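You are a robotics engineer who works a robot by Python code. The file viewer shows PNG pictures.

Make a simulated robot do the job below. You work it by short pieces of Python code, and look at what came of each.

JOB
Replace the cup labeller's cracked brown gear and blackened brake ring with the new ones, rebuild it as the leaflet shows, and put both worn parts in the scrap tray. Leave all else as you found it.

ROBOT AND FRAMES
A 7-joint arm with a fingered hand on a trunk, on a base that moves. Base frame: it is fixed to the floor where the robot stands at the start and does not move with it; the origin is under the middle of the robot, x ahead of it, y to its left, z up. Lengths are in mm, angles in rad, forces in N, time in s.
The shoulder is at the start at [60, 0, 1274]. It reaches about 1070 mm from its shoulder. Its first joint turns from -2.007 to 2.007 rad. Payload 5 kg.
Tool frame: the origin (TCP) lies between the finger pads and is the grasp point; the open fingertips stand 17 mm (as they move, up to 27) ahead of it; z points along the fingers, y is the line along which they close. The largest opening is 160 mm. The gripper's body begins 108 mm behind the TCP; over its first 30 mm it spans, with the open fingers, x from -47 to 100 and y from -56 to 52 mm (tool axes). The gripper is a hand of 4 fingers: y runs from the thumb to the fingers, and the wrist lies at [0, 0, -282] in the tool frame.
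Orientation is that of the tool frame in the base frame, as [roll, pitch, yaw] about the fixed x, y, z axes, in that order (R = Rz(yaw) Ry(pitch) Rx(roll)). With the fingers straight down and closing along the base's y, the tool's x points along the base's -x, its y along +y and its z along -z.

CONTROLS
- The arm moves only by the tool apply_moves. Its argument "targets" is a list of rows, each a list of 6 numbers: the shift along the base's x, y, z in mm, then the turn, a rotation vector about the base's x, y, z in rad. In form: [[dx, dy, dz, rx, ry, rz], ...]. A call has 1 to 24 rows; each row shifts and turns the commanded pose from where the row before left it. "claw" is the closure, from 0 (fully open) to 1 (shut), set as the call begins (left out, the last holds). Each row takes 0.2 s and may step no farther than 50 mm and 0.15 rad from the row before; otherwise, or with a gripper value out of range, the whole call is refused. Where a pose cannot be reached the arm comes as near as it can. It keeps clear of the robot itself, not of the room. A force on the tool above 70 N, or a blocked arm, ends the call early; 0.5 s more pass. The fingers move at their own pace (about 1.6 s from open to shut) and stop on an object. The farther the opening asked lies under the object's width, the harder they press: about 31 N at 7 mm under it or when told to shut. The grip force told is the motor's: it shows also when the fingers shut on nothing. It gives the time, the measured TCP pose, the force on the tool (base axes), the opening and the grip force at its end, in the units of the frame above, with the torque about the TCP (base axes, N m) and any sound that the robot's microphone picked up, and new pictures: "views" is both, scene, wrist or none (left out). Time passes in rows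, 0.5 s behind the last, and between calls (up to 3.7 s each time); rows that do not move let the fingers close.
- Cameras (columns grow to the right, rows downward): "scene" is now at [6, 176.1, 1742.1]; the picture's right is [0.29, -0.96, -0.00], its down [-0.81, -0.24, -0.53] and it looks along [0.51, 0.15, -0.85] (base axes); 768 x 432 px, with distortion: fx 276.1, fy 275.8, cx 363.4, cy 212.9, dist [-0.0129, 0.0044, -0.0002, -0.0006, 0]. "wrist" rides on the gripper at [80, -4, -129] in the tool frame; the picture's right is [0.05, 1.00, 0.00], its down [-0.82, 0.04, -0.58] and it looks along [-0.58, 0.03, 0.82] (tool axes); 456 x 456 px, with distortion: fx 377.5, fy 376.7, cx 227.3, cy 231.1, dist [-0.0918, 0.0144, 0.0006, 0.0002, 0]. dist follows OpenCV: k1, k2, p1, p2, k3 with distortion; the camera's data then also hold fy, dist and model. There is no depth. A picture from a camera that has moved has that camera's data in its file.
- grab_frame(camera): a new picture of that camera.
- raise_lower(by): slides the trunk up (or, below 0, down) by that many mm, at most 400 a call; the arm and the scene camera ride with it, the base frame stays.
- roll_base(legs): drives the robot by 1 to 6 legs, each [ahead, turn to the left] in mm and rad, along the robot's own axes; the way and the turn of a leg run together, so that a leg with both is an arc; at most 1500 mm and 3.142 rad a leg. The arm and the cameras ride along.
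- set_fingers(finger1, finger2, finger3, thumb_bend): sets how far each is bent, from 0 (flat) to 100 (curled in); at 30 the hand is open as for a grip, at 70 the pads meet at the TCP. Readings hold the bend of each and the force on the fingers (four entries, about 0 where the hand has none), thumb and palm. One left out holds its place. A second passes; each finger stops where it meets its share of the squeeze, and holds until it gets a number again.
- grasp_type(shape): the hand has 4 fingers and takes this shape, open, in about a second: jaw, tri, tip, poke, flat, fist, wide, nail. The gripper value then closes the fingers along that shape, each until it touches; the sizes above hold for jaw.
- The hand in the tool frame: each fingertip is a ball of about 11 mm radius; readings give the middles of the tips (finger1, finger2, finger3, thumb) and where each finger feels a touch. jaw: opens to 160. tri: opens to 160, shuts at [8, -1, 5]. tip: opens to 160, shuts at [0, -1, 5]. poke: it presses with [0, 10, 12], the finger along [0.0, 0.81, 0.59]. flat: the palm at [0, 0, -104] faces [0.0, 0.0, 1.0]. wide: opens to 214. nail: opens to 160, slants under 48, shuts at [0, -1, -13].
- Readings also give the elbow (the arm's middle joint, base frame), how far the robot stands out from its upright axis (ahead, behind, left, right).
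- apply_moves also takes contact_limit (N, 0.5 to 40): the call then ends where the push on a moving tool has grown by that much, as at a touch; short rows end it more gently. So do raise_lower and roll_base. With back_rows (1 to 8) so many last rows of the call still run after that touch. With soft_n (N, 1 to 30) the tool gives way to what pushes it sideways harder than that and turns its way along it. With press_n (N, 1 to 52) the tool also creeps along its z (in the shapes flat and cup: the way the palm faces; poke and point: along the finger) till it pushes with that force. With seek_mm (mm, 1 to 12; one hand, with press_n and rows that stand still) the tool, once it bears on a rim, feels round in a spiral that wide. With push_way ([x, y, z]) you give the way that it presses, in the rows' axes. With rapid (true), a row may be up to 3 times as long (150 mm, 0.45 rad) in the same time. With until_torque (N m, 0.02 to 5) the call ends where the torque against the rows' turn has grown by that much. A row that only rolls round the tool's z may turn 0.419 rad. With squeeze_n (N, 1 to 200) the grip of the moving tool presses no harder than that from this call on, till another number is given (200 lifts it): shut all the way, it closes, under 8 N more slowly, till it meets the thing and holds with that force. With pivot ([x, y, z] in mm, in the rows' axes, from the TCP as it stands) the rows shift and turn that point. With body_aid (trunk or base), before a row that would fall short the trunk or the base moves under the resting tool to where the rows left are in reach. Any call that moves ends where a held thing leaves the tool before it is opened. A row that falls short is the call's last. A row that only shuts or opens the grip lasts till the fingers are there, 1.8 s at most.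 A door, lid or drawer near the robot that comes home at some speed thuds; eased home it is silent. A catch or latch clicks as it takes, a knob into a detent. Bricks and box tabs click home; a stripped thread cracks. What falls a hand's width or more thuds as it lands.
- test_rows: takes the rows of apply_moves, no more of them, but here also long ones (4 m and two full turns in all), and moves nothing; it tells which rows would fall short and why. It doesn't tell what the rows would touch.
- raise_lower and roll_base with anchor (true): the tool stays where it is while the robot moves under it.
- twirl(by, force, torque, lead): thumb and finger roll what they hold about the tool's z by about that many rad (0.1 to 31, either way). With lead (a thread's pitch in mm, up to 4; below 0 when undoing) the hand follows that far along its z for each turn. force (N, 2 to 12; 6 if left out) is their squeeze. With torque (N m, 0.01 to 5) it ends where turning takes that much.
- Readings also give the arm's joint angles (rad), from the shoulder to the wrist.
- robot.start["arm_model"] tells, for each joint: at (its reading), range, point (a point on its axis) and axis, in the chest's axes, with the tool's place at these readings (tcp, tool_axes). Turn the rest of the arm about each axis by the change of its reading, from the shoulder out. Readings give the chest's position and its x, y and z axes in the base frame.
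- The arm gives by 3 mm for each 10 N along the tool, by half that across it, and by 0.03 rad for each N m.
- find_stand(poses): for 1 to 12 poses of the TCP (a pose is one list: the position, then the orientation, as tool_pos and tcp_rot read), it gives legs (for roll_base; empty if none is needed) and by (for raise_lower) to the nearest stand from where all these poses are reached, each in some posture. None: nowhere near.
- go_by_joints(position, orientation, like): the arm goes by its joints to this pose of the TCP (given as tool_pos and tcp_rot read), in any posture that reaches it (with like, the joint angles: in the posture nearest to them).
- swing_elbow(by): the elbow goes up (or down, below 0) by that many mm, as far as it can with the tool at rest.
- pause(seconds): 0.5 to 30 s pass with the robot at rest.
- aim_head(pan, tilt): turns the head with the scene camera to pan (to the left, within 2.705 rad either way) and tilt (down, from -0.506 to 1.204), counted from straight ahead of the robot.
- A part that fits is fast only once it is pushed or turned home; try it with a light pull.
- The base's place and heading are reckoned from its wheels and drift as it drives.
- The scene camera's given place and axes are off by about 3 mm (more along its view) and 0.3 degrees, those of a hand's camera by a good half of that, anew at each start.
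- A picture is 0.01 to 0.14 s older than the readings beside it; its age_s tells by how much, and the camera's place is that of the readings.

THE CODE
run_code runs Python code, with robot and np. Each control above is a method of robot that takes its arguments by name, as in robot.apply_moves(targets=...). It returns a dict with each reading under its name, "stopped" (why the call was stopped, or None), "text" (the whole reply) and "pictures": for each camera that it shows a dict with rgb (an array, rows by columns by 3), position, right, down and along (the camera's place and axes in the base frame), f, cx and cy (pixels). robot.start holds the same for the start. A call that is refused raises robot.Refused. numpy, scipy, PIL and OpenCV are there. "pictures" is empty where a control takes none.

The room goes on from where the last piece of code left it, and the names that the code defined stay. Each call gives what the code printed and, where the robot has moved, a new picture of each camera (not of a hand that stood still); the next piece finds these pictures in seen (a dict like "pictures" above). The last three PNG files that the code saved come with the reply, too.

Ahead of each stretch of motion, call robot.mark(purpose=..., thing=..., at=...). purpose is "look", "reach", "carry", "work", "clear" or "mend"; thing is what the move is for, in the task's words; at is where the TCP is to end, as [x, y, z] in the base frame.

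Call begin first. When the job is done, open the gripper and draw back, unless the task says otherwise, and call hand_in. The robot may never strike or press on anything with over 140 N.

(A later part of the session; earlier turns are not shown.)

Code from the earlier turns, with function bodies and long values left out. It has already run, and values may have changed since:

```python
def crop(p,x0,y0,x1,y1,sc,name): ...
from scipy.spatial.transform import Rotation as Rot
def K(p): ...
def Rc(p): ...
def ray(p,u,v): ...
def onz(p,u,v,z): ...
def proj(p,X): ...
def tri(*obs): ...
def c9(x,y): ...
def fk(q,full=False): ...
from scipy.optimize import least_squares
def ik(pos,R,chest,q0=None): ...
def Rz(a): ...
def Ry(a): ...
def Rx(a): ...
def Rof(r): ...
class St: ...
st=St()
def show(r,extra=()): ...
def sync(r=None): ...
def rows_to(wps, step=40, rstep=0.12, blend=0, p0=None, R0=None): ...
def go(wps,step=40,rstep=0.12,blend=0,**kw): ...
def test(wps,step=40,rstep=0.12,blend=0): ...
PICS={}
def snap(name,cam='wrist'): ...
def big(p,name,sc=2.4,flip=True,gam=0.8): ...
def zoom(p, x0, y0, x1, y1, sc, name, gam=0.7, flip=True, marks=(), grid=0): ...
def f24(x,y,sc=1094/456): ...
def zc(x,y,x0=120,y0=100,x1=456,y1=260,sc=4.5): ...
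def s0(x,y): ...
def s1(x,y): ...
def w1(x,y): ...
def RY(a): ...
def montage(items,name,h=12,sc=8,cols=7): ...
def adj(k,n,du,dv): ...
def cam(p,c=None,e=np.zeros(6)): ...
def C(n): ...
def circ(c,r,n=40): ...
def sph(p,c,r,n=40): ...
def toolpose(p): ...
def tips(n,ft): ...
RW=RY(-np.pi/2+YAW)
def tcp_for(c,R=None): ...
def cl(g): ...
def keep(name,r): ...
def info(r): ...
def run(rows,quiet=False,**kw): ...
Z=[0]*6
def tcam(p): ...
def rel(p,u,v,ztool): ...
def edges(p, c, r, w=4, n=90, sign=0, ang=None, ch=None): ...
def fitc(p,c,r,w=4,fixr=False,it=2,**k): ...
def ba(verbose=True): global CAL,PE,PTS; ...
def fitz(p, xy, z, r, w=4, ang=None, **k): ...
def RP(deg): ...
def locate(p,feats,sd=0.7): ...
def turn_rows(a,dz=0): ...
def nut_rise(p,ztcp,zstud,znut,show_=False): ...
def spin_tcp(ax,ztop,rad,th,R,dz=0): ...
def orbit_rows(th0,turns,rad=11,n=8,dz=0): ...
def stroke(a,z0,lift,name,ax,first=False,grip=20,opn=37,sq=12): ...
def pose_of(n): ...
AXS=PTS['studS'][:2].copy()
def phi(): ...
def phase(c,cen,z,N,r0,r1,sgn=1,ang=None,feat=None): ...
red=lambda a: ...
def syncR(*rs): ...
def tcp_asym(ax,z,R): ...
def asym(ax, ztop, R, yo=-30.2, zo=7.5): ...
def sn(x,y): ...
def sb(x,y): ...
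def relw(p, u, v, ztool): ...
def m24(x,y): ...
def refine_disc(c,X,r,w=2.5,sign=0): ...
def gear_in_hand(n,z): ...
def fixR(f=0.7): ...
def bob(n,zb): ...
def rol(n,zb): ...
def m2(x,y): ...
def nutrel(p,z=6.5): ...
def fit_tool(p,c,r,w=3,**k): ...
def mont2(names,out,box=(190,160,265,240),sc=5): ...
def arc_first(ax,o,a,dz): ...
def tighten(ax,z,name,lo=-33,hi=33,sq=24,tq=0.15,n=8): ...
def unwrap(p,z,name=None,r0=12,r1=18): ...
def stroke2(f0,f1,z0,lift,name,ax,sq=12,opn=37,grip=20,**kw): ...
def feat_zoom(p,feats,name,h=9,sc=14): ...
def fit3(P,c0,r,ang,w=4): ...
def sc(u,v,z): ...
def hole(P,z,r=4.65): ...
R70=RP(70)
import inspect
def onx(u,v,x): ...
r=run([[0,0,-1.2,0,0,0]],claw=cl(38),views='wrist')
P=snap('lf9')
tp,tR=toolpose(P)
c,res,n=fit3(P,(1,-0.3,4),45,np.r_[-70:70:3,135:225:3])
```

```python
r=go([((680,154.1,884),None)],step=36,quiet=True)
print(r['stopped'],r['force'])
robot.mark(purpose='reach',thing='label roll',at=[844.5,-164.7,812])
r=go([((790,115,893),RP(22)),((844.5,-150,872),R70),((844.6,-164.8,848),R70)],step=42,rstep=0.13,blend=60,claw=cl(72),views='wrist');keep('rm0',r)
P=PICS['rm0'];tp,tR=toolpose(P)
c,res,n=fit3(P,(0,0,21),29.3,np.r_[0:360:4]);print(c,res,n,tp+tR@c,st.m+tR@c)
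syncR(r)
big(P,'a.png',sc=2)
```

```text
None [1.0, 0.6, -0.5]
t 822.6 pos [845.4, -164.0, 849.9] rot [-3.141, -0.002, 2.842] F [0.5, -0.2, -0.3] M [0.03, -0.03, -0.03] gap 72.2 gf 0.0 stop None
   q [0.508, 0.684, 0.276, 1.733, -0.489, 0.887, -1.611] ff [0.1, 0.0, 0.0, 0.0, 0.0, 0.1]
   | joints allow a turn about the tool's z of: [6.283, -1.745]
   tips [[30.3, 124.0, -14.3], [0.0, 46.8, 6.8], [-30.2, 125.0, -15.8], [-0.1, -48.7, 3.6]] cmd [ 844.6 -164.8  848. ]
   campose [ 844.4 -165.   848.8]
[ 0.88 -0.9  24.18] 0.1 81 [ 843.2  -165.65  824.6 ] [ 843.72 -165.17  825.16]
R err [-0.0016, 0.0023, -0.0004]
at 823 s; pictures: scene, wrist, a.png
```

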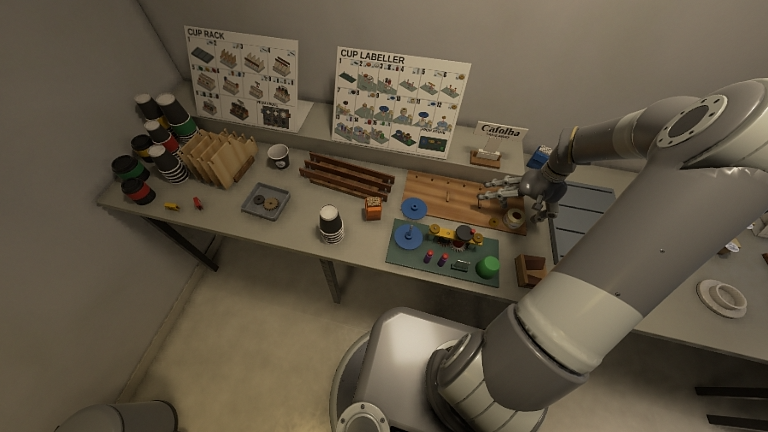

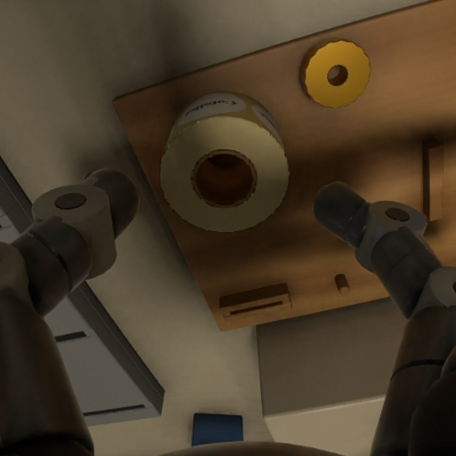

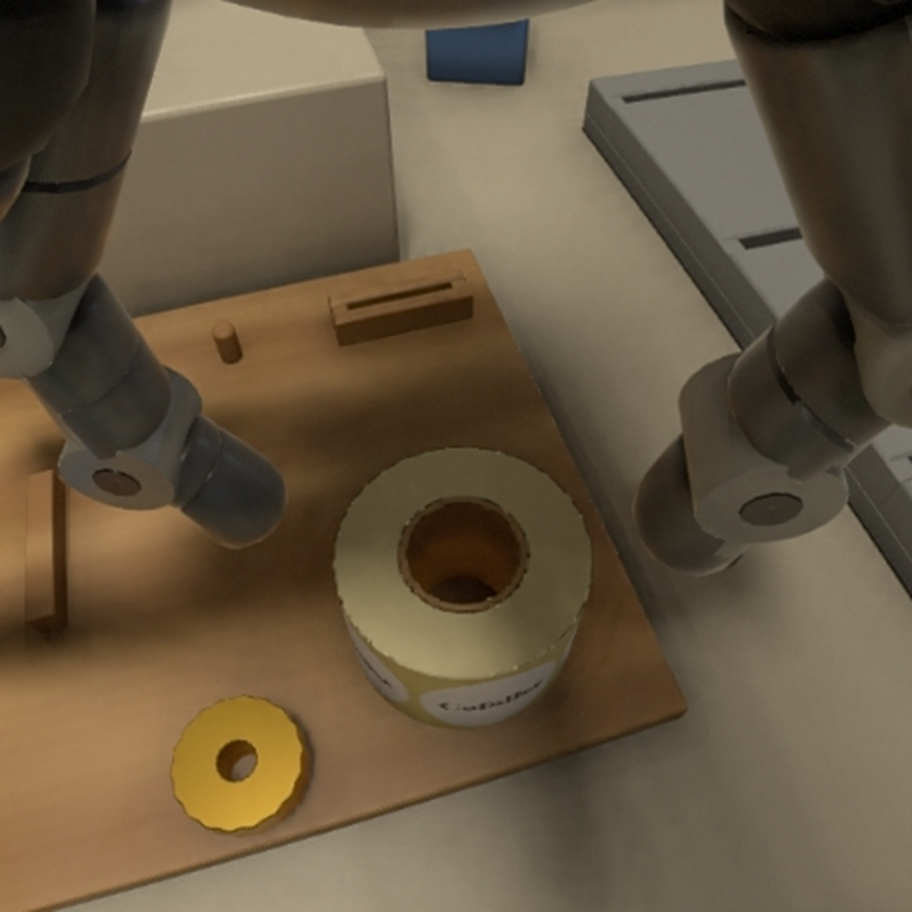

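```python
d=st.R@np.array([1.0,0.1,0]);tgt=st.p+d
r=go([((tgt[0],tgt[1],813),None)],step=14,quiet=True)
r=run([Z],claw=cl(50),squeeze_n=12,views='wrist');keep('rm1',r)
robot.mark(purpose='carry',thing='label roll',at=[844,-165,850])
r=run([[0,0,z,0,0,0] for z in (3,6,12,16)],views='wrist');keep('rm2',r)
for k in ('rm1','rm2'):
    P=PICS[k];print(fit3(P,(0,-1,-14),29.3,np.r_[0:360:4]))
big(P,'a.png',sc=2)
```

```text
t 825.1 pos [844.8, -163.7, 813.0] rot [-3.139, 0.0, 2.84] F [-0.4, -0.1, 0.2] M [-0.02, 0.03, 0.0] gap 59.2 gf 12.4 stop None
   q [0.496, 0.742, 0.258, 1.742, -0.49, 0.808, -1.567] ff [0.0, 9.1, 0.0, 0.1, 8.7, 0.0]
   | mean force: [-0.23, -0.09, 0.06]
   | touch: [-, [0.0, 28.9, -3.0], -, [2.0, -29.0, -4.6]]
   | joints allow a turn about the tool's z of: [6.283, -1.745]
   tips [[30.2, 106.6, -2.1], [0.4, 37.5, -3.3], [-29.9, 107.3, -2.6], [-0.7, -38.8, -4.8]] cmd [ 843.7 -164.4  813. ]
   campose [ 844.2 -165.1  813.7]
t 826.3 pos [842.5, -163.4, 851.8] rot [-3.139, 0.003, 2.842] F [-0.1, -0.1, -0.2] M [-0.02, -0.02, 0.0] gap 59.0 gf 11.9 stop None
   q [0.51, 0.672, 0.276, 1.747, -0.487, 0.88, -1.606] ff [0.1, 9.1, 0.0, 0.0, 9.1, 0.0]
   | touch: [-, [-0.2, 29.9, -3.0], -, [1.9, -29.4, -6.3]]
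   | joints allow a turn about the tool's z of: [6.283, -1.745]
   tips [[30.6, 100.0, 3.0], [0.4, 37.5, -3.3], [-30.5, 99.4, 2.7], [0.4, -39.0, -6.4]] cmd [ 843.7 -164.4  850. ]
   campose [ 842.8 -164.4  853.1]
(array([  0.3 ,   0.22, -14.55]), np.float64(0.18), 78)
(array([  0.83,   0.31, -15.57]), np.float64(0.16), 70)
at 826 s; pictures: scene, wrist, a.png
```

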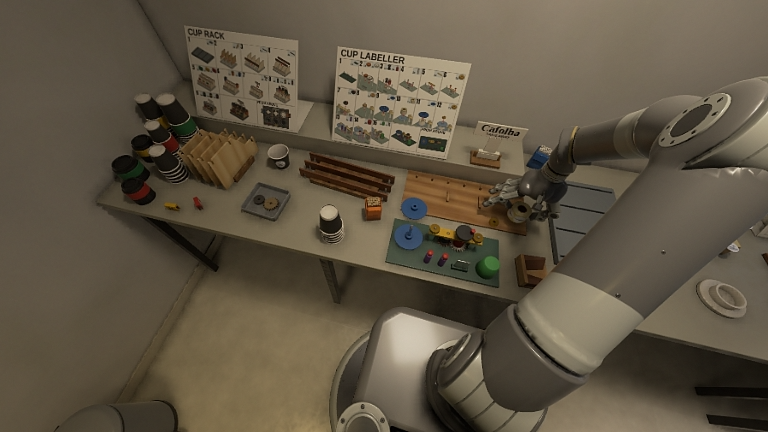

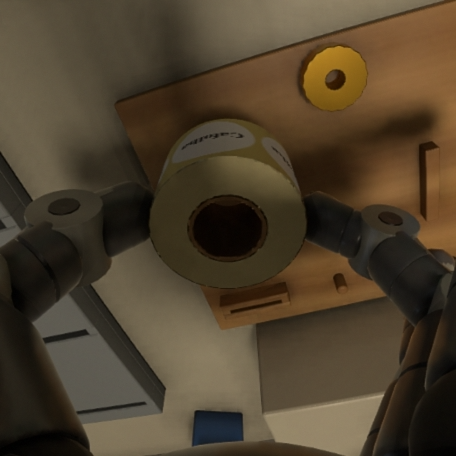

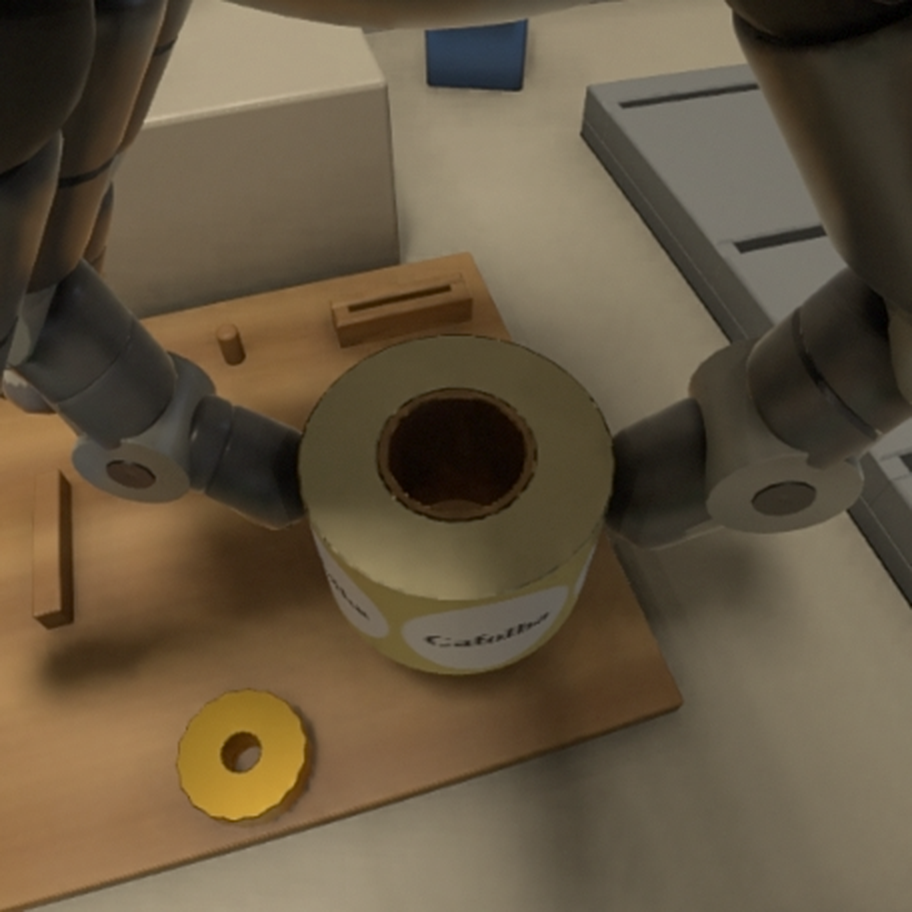

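```python
o=np.array([0.8,0.0,0]);tg=np.r_[AXS,0]+[0.3,0.3,0]-RW@o
robot.mark(purpose='carry',thing='label roll',at=[float(tg[0]),float(tg[1]),828])
rows,p1,R1=rows_to([((815,20,915),RP(35)),((760,150,922),RP(8)),((tg[0],tg[1],918),RW)],step=40,rstep=0.13,blend=60)
rows2,p2,R2=rows_to([((tg[0],tg[1],846),RW)],step=20,p0=p1,R0=R1)
r=run(rows+rows2,views='wrist');keep('rm3',r)
P=PICS['rm3'];tp,tR=toolpose(P)
c,res,n=fit3(P,(0,0,-15.5),29.3,np.r_[0:360:4]);print(c,res,n,tp+tR@c,st.m+tR@c)
syncR(r)
big(P,'a.png',sc=2)
```

```text
t 830.1 pos [679.7, 155.0, 846.3] rot [-3.134, -0.003, 1.627] F [-0.5, 0.3, -1.2] M [0.01, 0.02, 0.01] gap 59.0 gf 12.3 stop None
   q [-0.262, 0.398, 0.136, 2.257, -0.248, 0.576, 0.272] ff [0.1, 8.8, 0.0, 0.0, 8.8, 0.1]
   | touch: [-, [0.1, 30.0, -2.1], -, [2.5, -26.1, -5.2]]
   | joints allow a turn about the tool's z of: [4.538, -3.84]
   tips [[29.5, 99.1, 2.8], [0.0, 37.2, -1.7], [-30.5, 99.4, 2.7], [0.2, -36.8, -6.7]] cmd [679.5 153.8 846. ]
   campose [679.2 154.8 847.5]
[  0.43   1.93 -15.73] 0.14 62 [681.19 155.34 863.2 ] [681.46 155.43 862.61]
R err [0.0016, 0.0082, 0.0039]
at 830 s; pictures: scene, wrist, a.png
```

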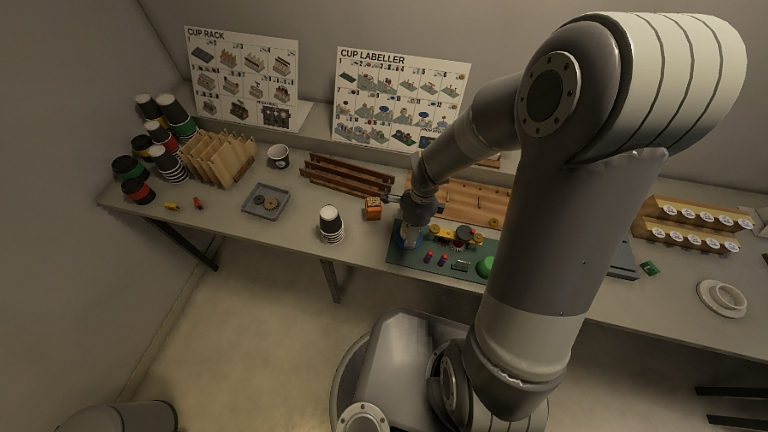

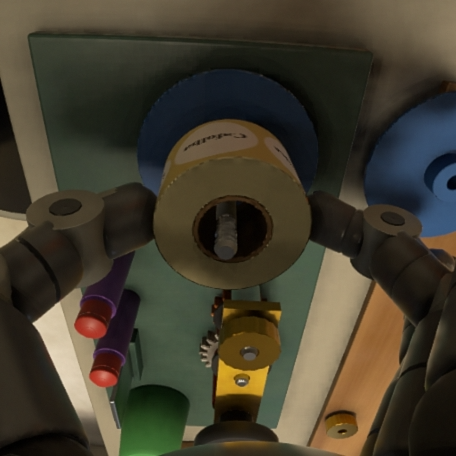

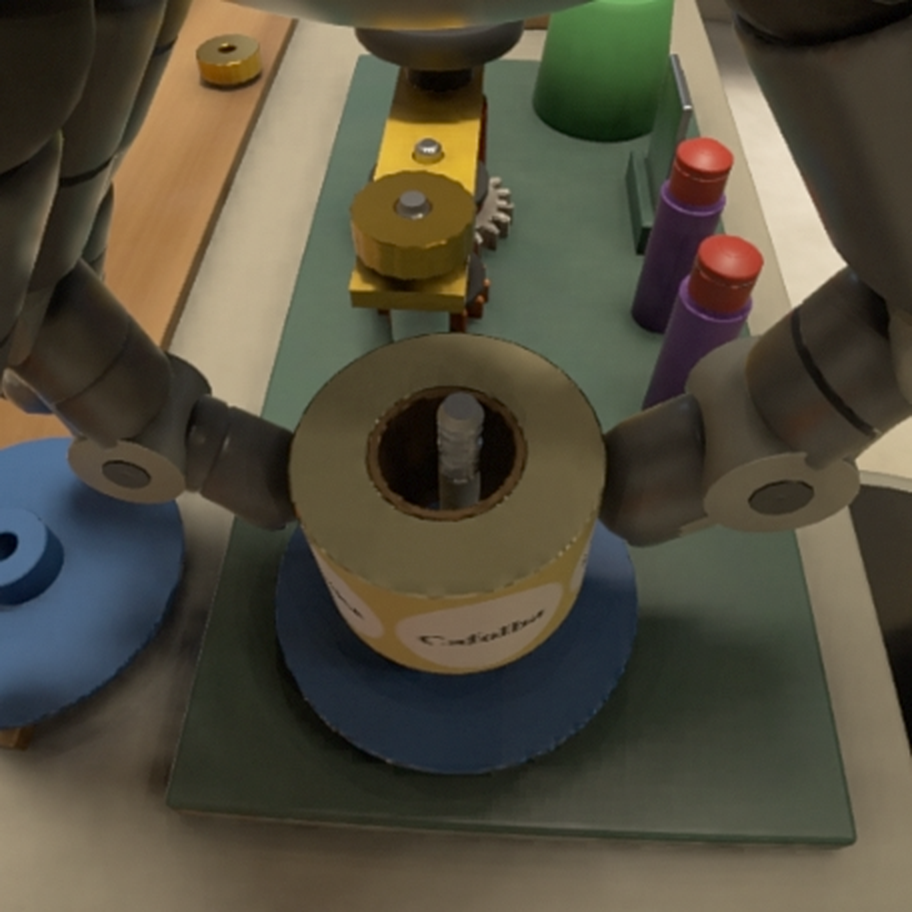

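```python
P=PICS['rm3'];tc=tcam(P)
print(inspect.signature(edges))
def circ3(x,r,ang):
    c=x[:3];Rm=Rot.from_rotvec([x[3],x[4],0]).as_matrix()
    a=np.radians(ang);return c+(Rm@np.c_[r*np.cos(a),r*np.sin(a),0*a].T).T
def fitroll(P,c0,r=29.3,h=40):
    tc=tcam(P)
    Et=edges(tc,np.array(c0,float),r,3,ang=np.r_[0:360:3])
    Eb=edges(tc,np.array([c0[0],c0[1]-1,c0[2]+h],float),r,4,ang=np.r_[-55:56:2])
    def f(x):
        n=Rot.from_rotvec([x[3],x[4],0]).as_matrix()[:,2];out=[]
        for E,c in ((Et,x[:3]),(Eb,x[:3]+h*n)):
            for u,v in E:
                o,d=ray(tc,u,v);X=o+d*((c-o)@n)/(d@n);out.append(np.linalg.norm(X-c)-r)
        return np.array(out)
    s=least_squares(f,np.r_[c0,0,0],loss='cauchy',f_scale=0.2)
    n=Rot.from_rotvec([s.x[3],s.x[4],0]).as_matrix()[:,2]
    return s.x.round(3),(s.x[:3]+h*n).round(2),np.median(abs(s.fun)).round(2),Et,Eb
for k,c0 in (('rm0',(0.9,-0.9,24.2)),('rl12',(0.67,0,-15.8)),('rm2',(0.83,0.3,-15.6)),('rm3',(0.43,1.9,-15.7))):
    x,b,res,Et,Eb=fitroll(PICS[k],c0);print(k,x,'bottom',b,res,len(Et),len(Eb))
cf,res,n=fit3(P,(0,-0.5,43.5),45,np.r_[-105:106:2]);print('flange',cf,res,n)
print('flange fixed z',fitc(tc,(0,-0.5,43.4),45,3,fixr=True,ang=np.r_[-105:106:2]))
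print('stud',fitc(tc,(0.3,0,846.9-874.9),3,2,ang=np.r_[0:360:8]))
zoom(P,120,50,340,300,4,'a.png',marks=[np.array(Et),np.array(Eb)])
```

```text
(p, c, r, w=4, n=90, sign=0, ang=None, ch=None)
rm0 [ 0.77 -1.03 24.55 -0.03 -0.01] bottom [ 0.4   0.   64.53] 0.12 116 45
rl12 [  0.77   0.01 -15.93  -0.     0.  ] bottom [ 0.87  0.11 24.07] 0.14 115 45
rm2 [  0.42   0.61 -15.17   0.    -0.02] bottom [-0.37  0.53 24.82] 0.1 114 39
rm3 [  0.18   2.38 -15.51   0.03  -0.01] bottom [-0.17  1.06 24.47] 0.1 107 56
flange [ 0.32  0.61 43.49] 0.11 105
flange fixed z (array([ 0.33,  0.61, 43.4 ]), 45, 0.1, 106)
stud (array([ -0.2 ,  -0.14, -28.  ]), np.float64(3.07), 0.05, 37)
at 830 s; pictures: a.png
```

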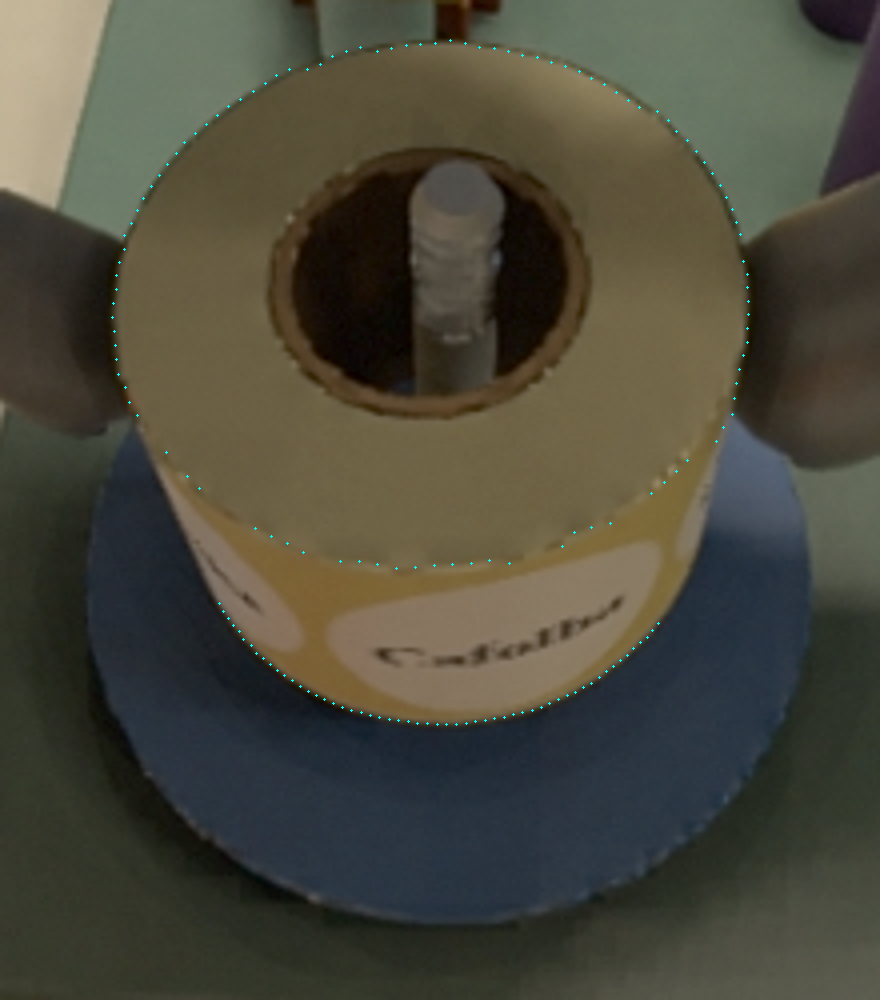

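```python
w=st.R@np.array([-0.038,0.012,0]);Rn=Rot.from_rotvec(w).as_matrix()@st.R
d=st.R@np.array([0,-1.55,0])
rows=[[float(d[0]),float(d[1]),-2.5,*map(float,w)]]+[[0,0,-2,0,0,0]]*3+[[0,0,-3,0,0,0]]*3+[[0,0,-1.5,0,0,0]]*3
r=run(rows,contact_limit=4,views='wrist');keep('rm4',r)
P=PICS['rm4'];tc=tcam(P)
x,b,res,Et,Eb=fitroll(P,(0.3,2.2,-15.5));print(x,'bottom',b,res)
cf,res,n=fit3(P,(0,0,st.m[2]-803.6),45,np.r_[-75:76:2]);print('flange',cf,res,n)
print('stud',fitc(tc,(0,2,st.m[2]-874.9),3,3,ang=np.r_[0:360:8]))
big(P,'a.png',sc=2)
```

```text
t 832.6 pos [678.6, 154.4, 826.2] rot [3.101, -0.014, 1.626] F [0.9, -1.6, -0.4] M [-0.01, -0.01, 0.03] gap 56.9 gf 12.3 stop None
   q [-0.283, 0.428, 0.113, 2.3, -0.237, 0.435, 0.34] ff [0.0, 6.3, 0.1, 0.0, 5.7, 0.0]
   | touch: [-, [1.3, 28.8, -3.7], -, [1.0, -28.1, -8.3]]
   | joints allow a turn about the tool's z of: [4.538, -4.014]
   tips [[29.5, 99.1, 2.8], [-0.9, 33.0, -3.5], [-30.5, 99.4, 2.7], [0.6, -34.7, -8.3]] cmd [677.9 153.7 824. ]
   campose [677.9 154.3 824.4]
[  1.35   1.49 -17.28   0.04  -0.01] bottom [ 0.95 -0.26 22.68] 0.08
flange [ 0.89  0.04 24.33] 0.11 76
stud (array([  0.42,   1.9 , -49.61]), np.float64(3.29), 0.13, 19)
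at 833 s; pictures: scene, wrist, a.png
```

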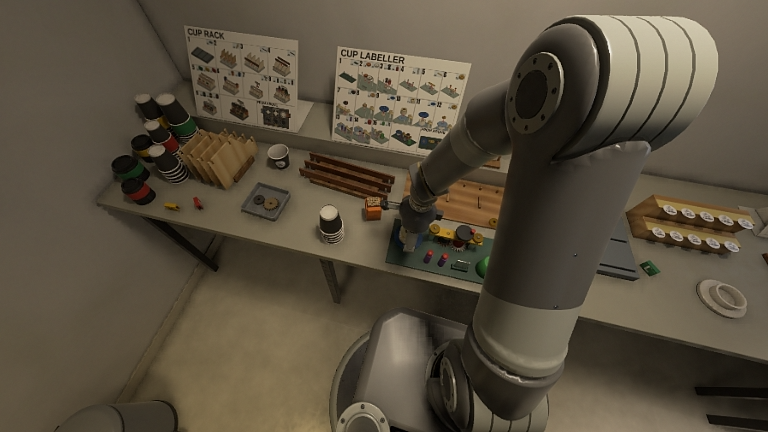

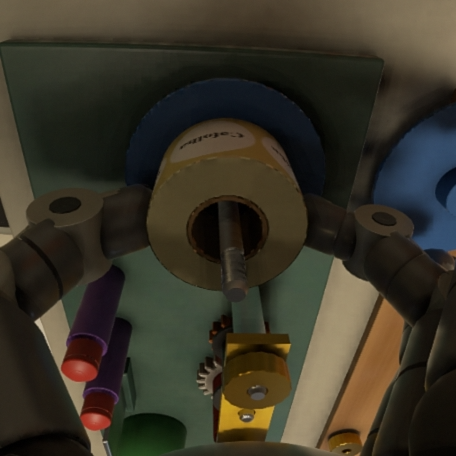

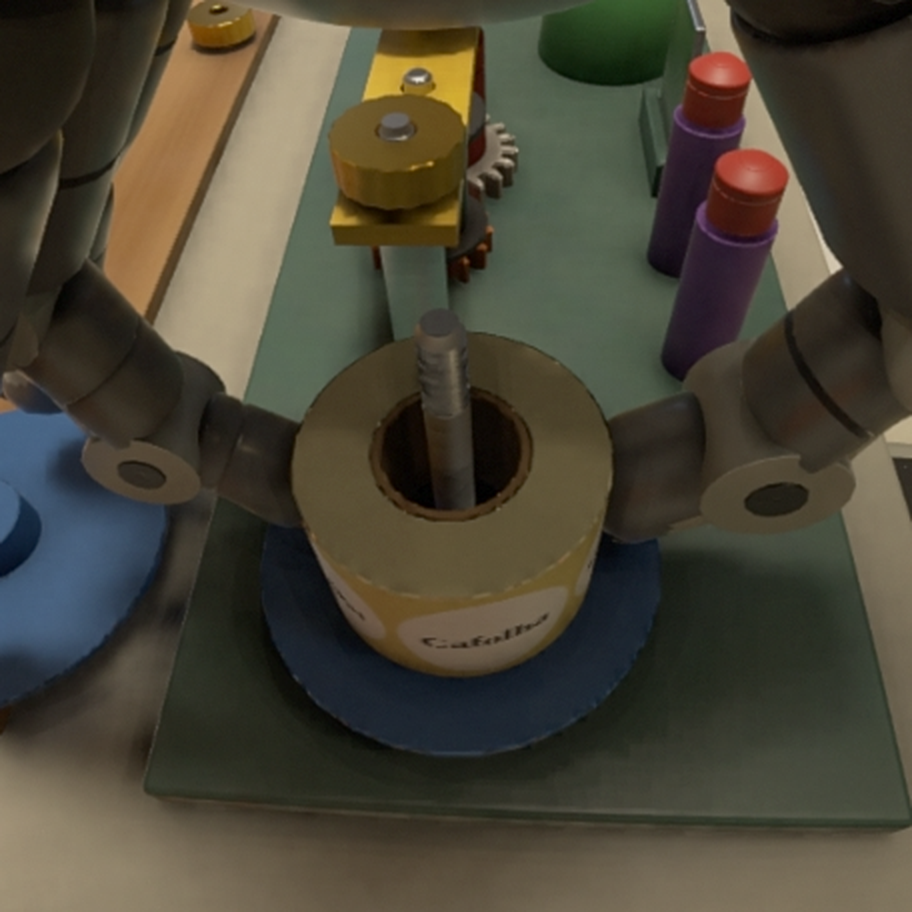

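```python
robot.mark(purpose='work',thing='label roll',at=[678,154,821])
r=run([[0,0,-1,0,0,0]]*5,contact_limit=4,views='wrist');keep('rm5',r)
P=PICS['rm5'];tc=tcam(P)
x,b,res,Et,Eb=fitroll(P,(1.3,1.5,-18));print(x,'bottom',b,res)
cf,res,n=fit3(P,(0.9,0,21),45,np.r_[-75:76:2]);print('flange',cf,res,n)
big(P,'a.png',sc=2)
```

```text
t 834.2 pos [679.9, 153.4, 820.6] rot [3.103, -0.014, 1.626] F [0.2, 0.1, 1.2] M [0.01, 0.05, -0.01] gap 51.7 gf 4.9 stop None
   q [-0.284, 0.44, 0.112, 2.3, -0.237, 0.424, 0.344] ff [0.0, 3.8, 0.0, 0.0, 3.5, 0.0]
   | touch: [-, [0.6, 29.2, -7.6], -, [1.9, -28.7, -4.6]]
   | joints allow a turn about the tool's z of: [4.538, -4.014]
   tips [[29.5, 99.1, 2.8], [-0.3, 34.1, -7.8], [-30.5, 99.4, 2.7], [0.3, -35.6, -11.1]] cmd [677.9 153.7 819. ]
   campose [677.9 154.4 821.4]
[  0.55   1.78 -16.36   0.04  -0.03] bottom [-0.61 -0.02 23.58] 0.23
flange [ 1.12  0.27 19.17] 0.09 75
at 834 s; pictures: scene, wrist, a.png
```

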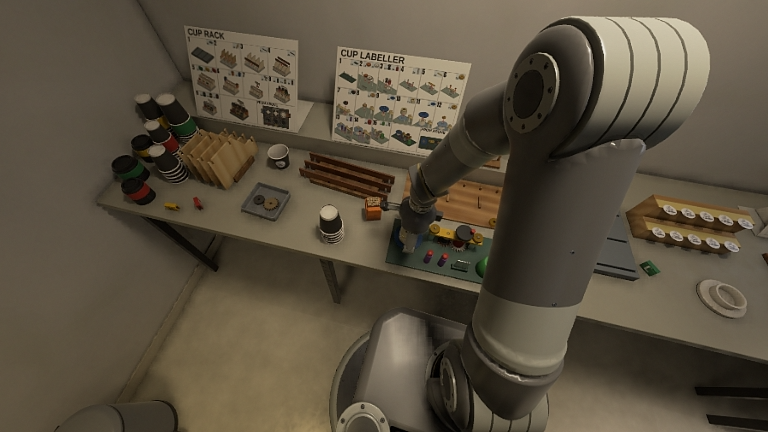

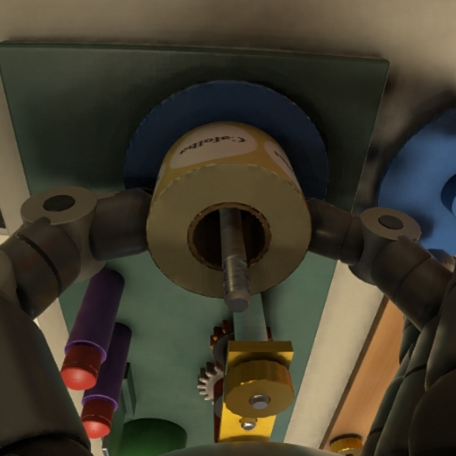

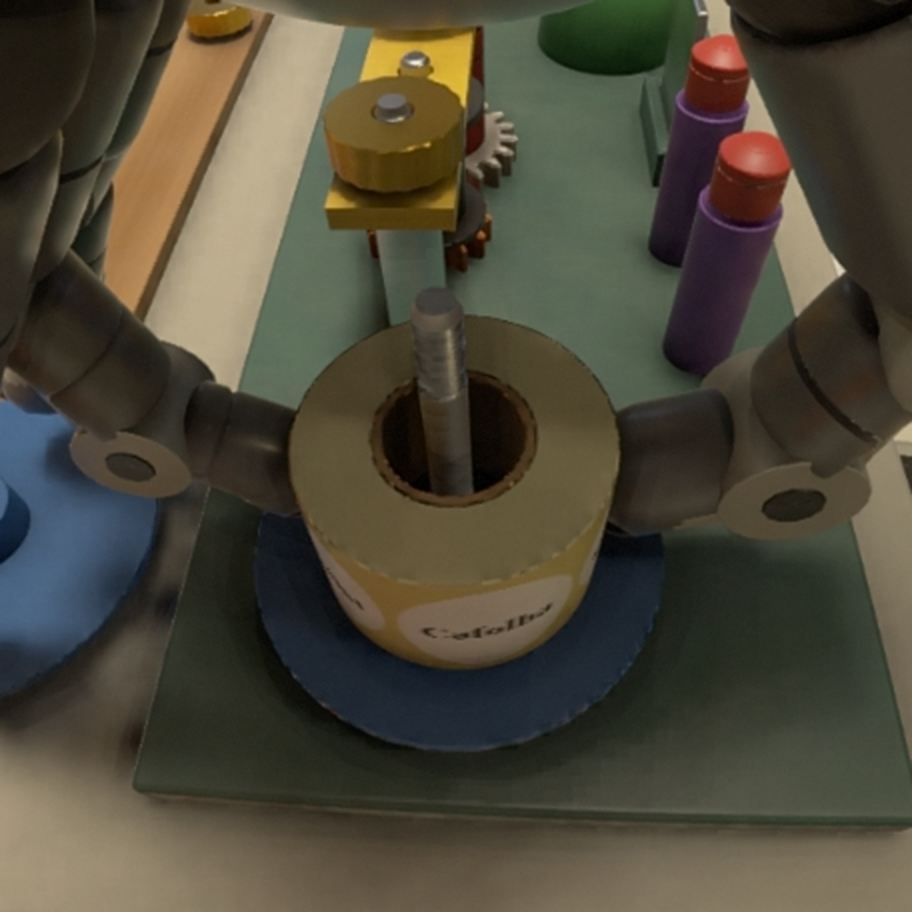

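```python
x,b,res,Et,Eb=fitroll(P,(1.3,1.3,-22.5));print(x,'bottom',b,res)
tp,tR=toolpose(P);print('top',tp+tR@x[:3],'bot',tp+tR@b,'fl',tp+tR@cf, st.m)
print('stud',fitc(tc,(0.4,2.3,st.m[2]-874.9),3,3,ang=np.r_[0:360:8]))
zoom(P,110,70,340,320,4,'a.png',marks=[np.array(Et),np.array(Eb)])
print([k for k in PICS if k.startswith(('rl','ro','fl','lf','sp'))])
```

```text
[  1.26   1.08 -22.04   0.03  -0.01] bottom [ 1.   -0.17 17.94] 0.07
top [678.16 155.35 843.47] bot [678.36 155.63 803.47] fl [678.84 155.79 802.26] [678.92 153.88 821.  ]
stud (array([  1.1 ,   2.74, -53.9 ]), np.float64(2.95), 0.18, 21)
['lf0', 'lf1', 'sp0', 'sp1', 'sp2', 'ro0', 'ro1', 'ro2', 'ro3', 'ro4', 'ro5', 'ro6', 'ro7', 'ro8', 'ro9', 'ro10', 'ro11', 'rl0', 'rl1', 'rl2', 'rl3', 'rl4', 'rl5', 'rl6', 'rl7', 'rl8', 'rl9', 'rl10', 'rl11', 'rl12', 'lf2', 'lf3', 'lf4', 'lf5', 'lf6', 'lf7', 'lf8', 'lf9']
at 834 s; pictures: a.png
```

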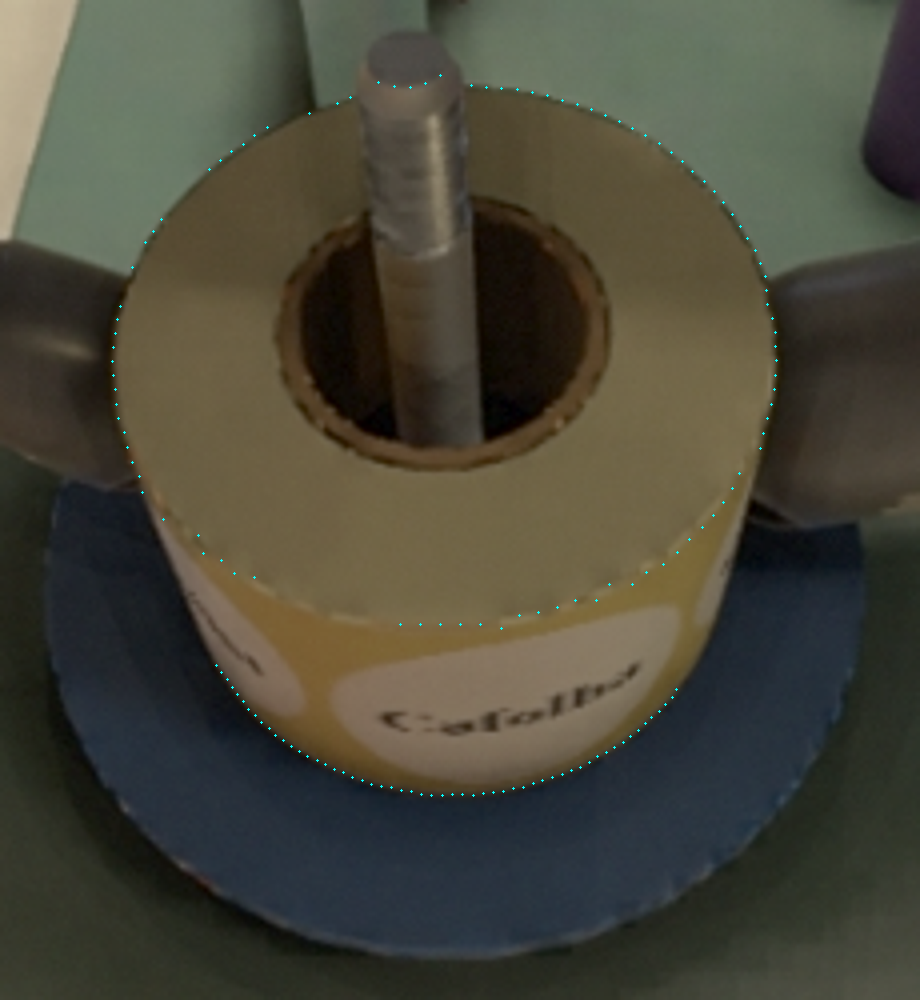

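```python
robot.mark(purpose='clear',thing='label roll',at=[679,154,868])
r=run([[0,0,1.5,0,0,0],[0,0,4,0,0,0]],claw=cl(72),quiet=True);print(r['finger_gap'],r['force'],r['stopped'],r['finger forces'])
r=go([((679,154,868),RW)],step=22,quiet=True);print(r['force'],r['stopped'])
robot.mark(purpose='reach',thing='top blue flange',at=[799,157,790])
R30=RP(-30)
r=go([((682,154,895),RP(-3)),((770,156,890),RP(-22)),((799,157,822),R30)],step=32,blend=22,claw=cl(32),views='wrist');keep('tf0',r)
P=PICS['tf0'];tp,tR=toolpose(P);syncR(r)
big(P,'a.png',sc=2)
```

```text
62.9 [0.6, 0.0, 0.2] None [0.0, 0.0, 0.0, 0.0, 0.0, 0.1]
[0.2, 0.1, -0.8] None
t 838.0 pos [798.7, 156.1, 823.7] rot [-3.139, 0.003, 1.1] F [-0.9, 0.2, 0.0] M [0.01, 0.01, -0.01] gap 33.2 gf 0.0 stop None
   q [-0.298, 0.628, 0.009, 1.901, -0.194, 0.716, 0.599] ff [0.1, 0.0, 0.0, 0.0, 0.0, 0.0]
   | joints allow a turn about the tool's z of: [3.84, -4.189]
   tips [[29.6, 125.7, -14.6], [-0.3, 26.7, -11.3], [-30.3, 122.5, -11.8], [-0.1, -29.6, -14.1]] cmd [799. 157. 822.]
   campose [798.6 158.5 822.3]
R err [-0.0017, 0.0037, 0.0012]
at 838 s; pictures: scene, wrist, a.png
```

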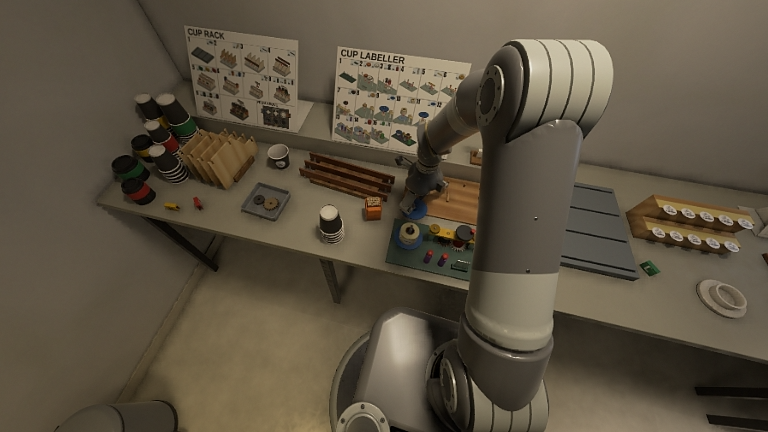

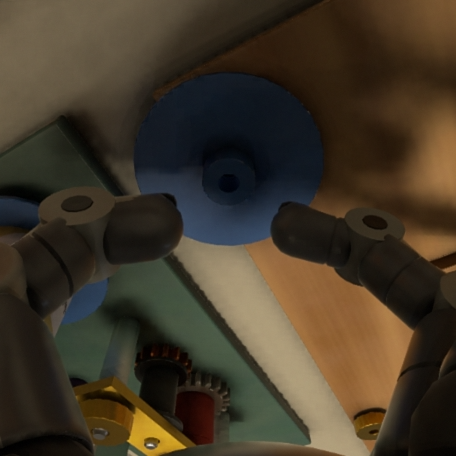

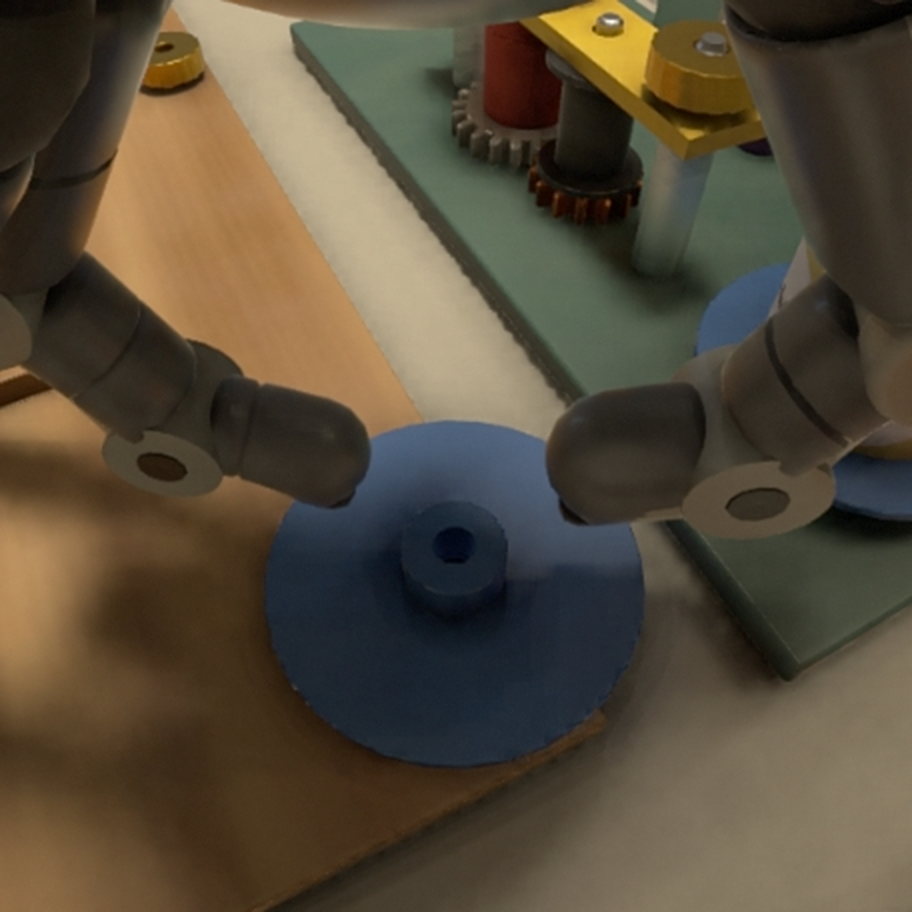

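```python
c,res,n=fit3(P,(1,1,32.5),45,np.r_[-110:110:3]);print('rim',c,res,n,tp+tR@c,st.m)
c2=fit3(P,(c[0],c[1],c[2]-12),12,np.r_[0:360:5],w=3);print('hub',c2)
```

```text
rim [ 0.85  1.07 33.47] 0.12 74 [799.78 158.76 788.78] [798.64 157.32 822.98]
hub (array([ 1.02,  1.  , 21.3 ]), np.float64(0.11), 67)
at 838 s; pictures: none, as the robot has not moved
```

```python
d=st.R@np.array([0.7,1.8,0]);tgt=st.p+d
r=go([((tgt[0],tgt[1],795.5),None)],step=15,claw=cl(28),quiet=True)
r=run([[0,0,-3,0,0,0]]+[[0,0,-1.5,0,0,0]]*3,contact_limit=2,views='wrist');keep('tf1',r)
P=PICS['tf1']
c,res,n=fit3(P,(0.5,-1,-1),45,np.r_[-70:70:3,135:225:3]);print('rim',c,res,n)
print(fit3(P,(c[0],c[1],c[2]-12),12,np.r_[0:360:5],w=3))
big(P,'a.png',sc=2)
```

```text
t 839.9 pos [801.4, 157.2, 790.1] rot [-3.139, 0.003, 1.1] F [-0.2, -0.3, 1.5] M [0.03, 0.05, -0.03] gap 27.9 gf 0.1 stop None
   q [-0.297, 0.698, 0.009, 1.888, -0.176, 0.646, 0.616] ff [0.0, 0.1, 0.0, 0.1, 1.2, 0.0]
   | touch: [-, -, -, [1.2, -26.2, -1.4]]
   | joints allow a turn about the tool's z of: [3.665, -4.189]
   tips [[30.3, 124.2, -14.8], [-0.2, 25.2, -11.9], [-29.2, 125.0, -14.1], [0.4, -26.5, -13.4]] cmd [800.9 156.8 788. ]
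   campose [800.8 157.7 789.8]
rim [-0.6  -1.21  0.28] 0.11 76
(array([ -0.6 ,  -1.15, -11.95]), np.float64(0.11), 66)
at 840 s; pictures: scene, wrist, a.png
```

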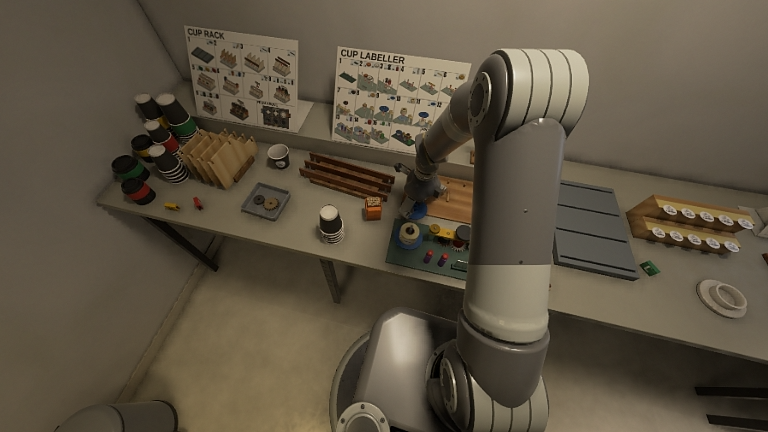

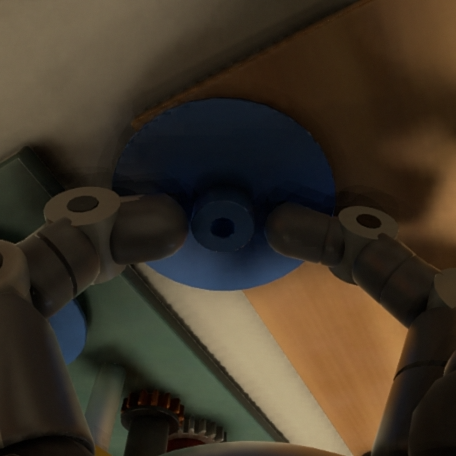

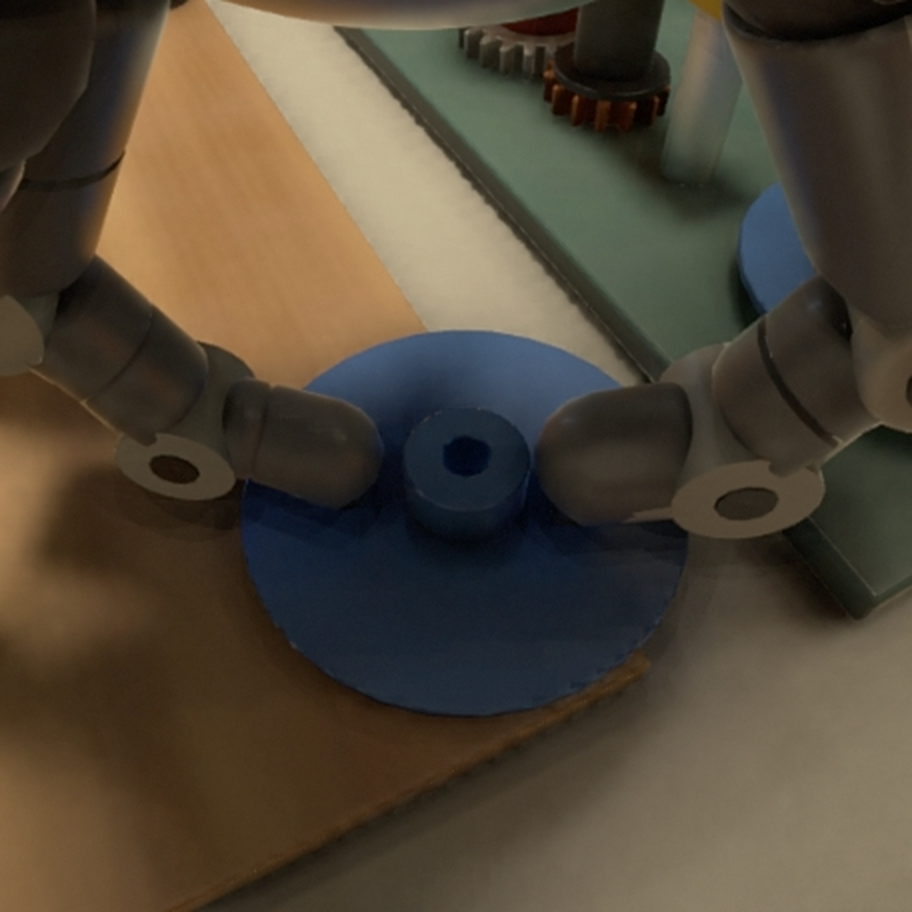

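```python
r=run([Z],claw=1,squeeze_n=5,views='wrist');keep('tf2',r)
if not r['stopped']:
    robot.mark(purpose='carry',thing='top blue flange',at=[801,157,811])
    r=run([[0,0,z,0,0,0] for z in (2,2,2.5,4,6,5)],squeeze_n=6,views='wrist');keep('tf3',r)
for k in ('tf2','tf3'):
    P=PICS[k]
    c,res,n=fit3(P,(-0.5,-0.6,0),45,np.r_[-70:70:3,135:225:3]);print(k,'rim',c,res,n)
big(P,'a.png',sc=2)
mont2(['lf3','tf1','tf2','tf3'],'b.png',box=(185,180,265,265),sc=4)
```

```text
t 840.6 pos [801.5, 157.1, 790.1] rot [-3.139, 0.003, 1.1] F [-0.9, -0.6, 1.2] M [0.06, 0.05, 0.01] gap 21.9 gf 5.1 stop None
   q [-0.297, 0.698, 0.009, 1.888, -0.176, 0.646, 0.616] ff [0.1, 1.2, 0.1, 0.0, 1.2, 0.1]
   | mean force: [-0.44, 0.17, 1.01]
   | touch: [-, [0.5, 12.5, -11.3], -, [-0.7, -14.2, -10.5]]
   | joints allow a turn about the tool's z of: [3.665, -4.189]
   tips [[30.3, 124.2, -14.8], [0.1, 20.6, -10.4], [-30.7, 123.5, -15.7], [-0.1, -24.3, -13.7]] cmd [800.9 156.8 788. ]
   campose [800.8 157.8 789.9]
t 842.2 pos [802.3, 155.2, 810.6] rot [-3.141, 0.001, 1.1] F [0.1, 0.5, 0.7] M [-0.03, 0.0, -0.02] gap 19.0 gf 6.5 stop None
   q [-0.297, 0.654, 0.007, 1.894, -0.185, 0.688, 0.6] ff [0.0, 5.5, 0.1, 0.1, 5.4, 0.0]
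   | touch: [-, [-0.3, 11.0, -12.7], -, [0.4, -13.0, -13.0]]
   | joints allow a turn about the tool's z of: [3.84, -4.189]
   tips [[30.0, 95.0, 4.6], [0.1, 19.8, -12.1], [-30.2, 95.1, 4.5], [0.4, -23.4, -14.0]] cmd [800.9 156.8 809.5]
   campose [800.7 156.8 810.3]
tf2 rim [-0.66  0.53  0.49] 0.1 76
tf3 rim [ 0.11 -0.45 -0.85] 0.09 68
at 842 s; pictures: scene, wrist, a.png, b.png
```

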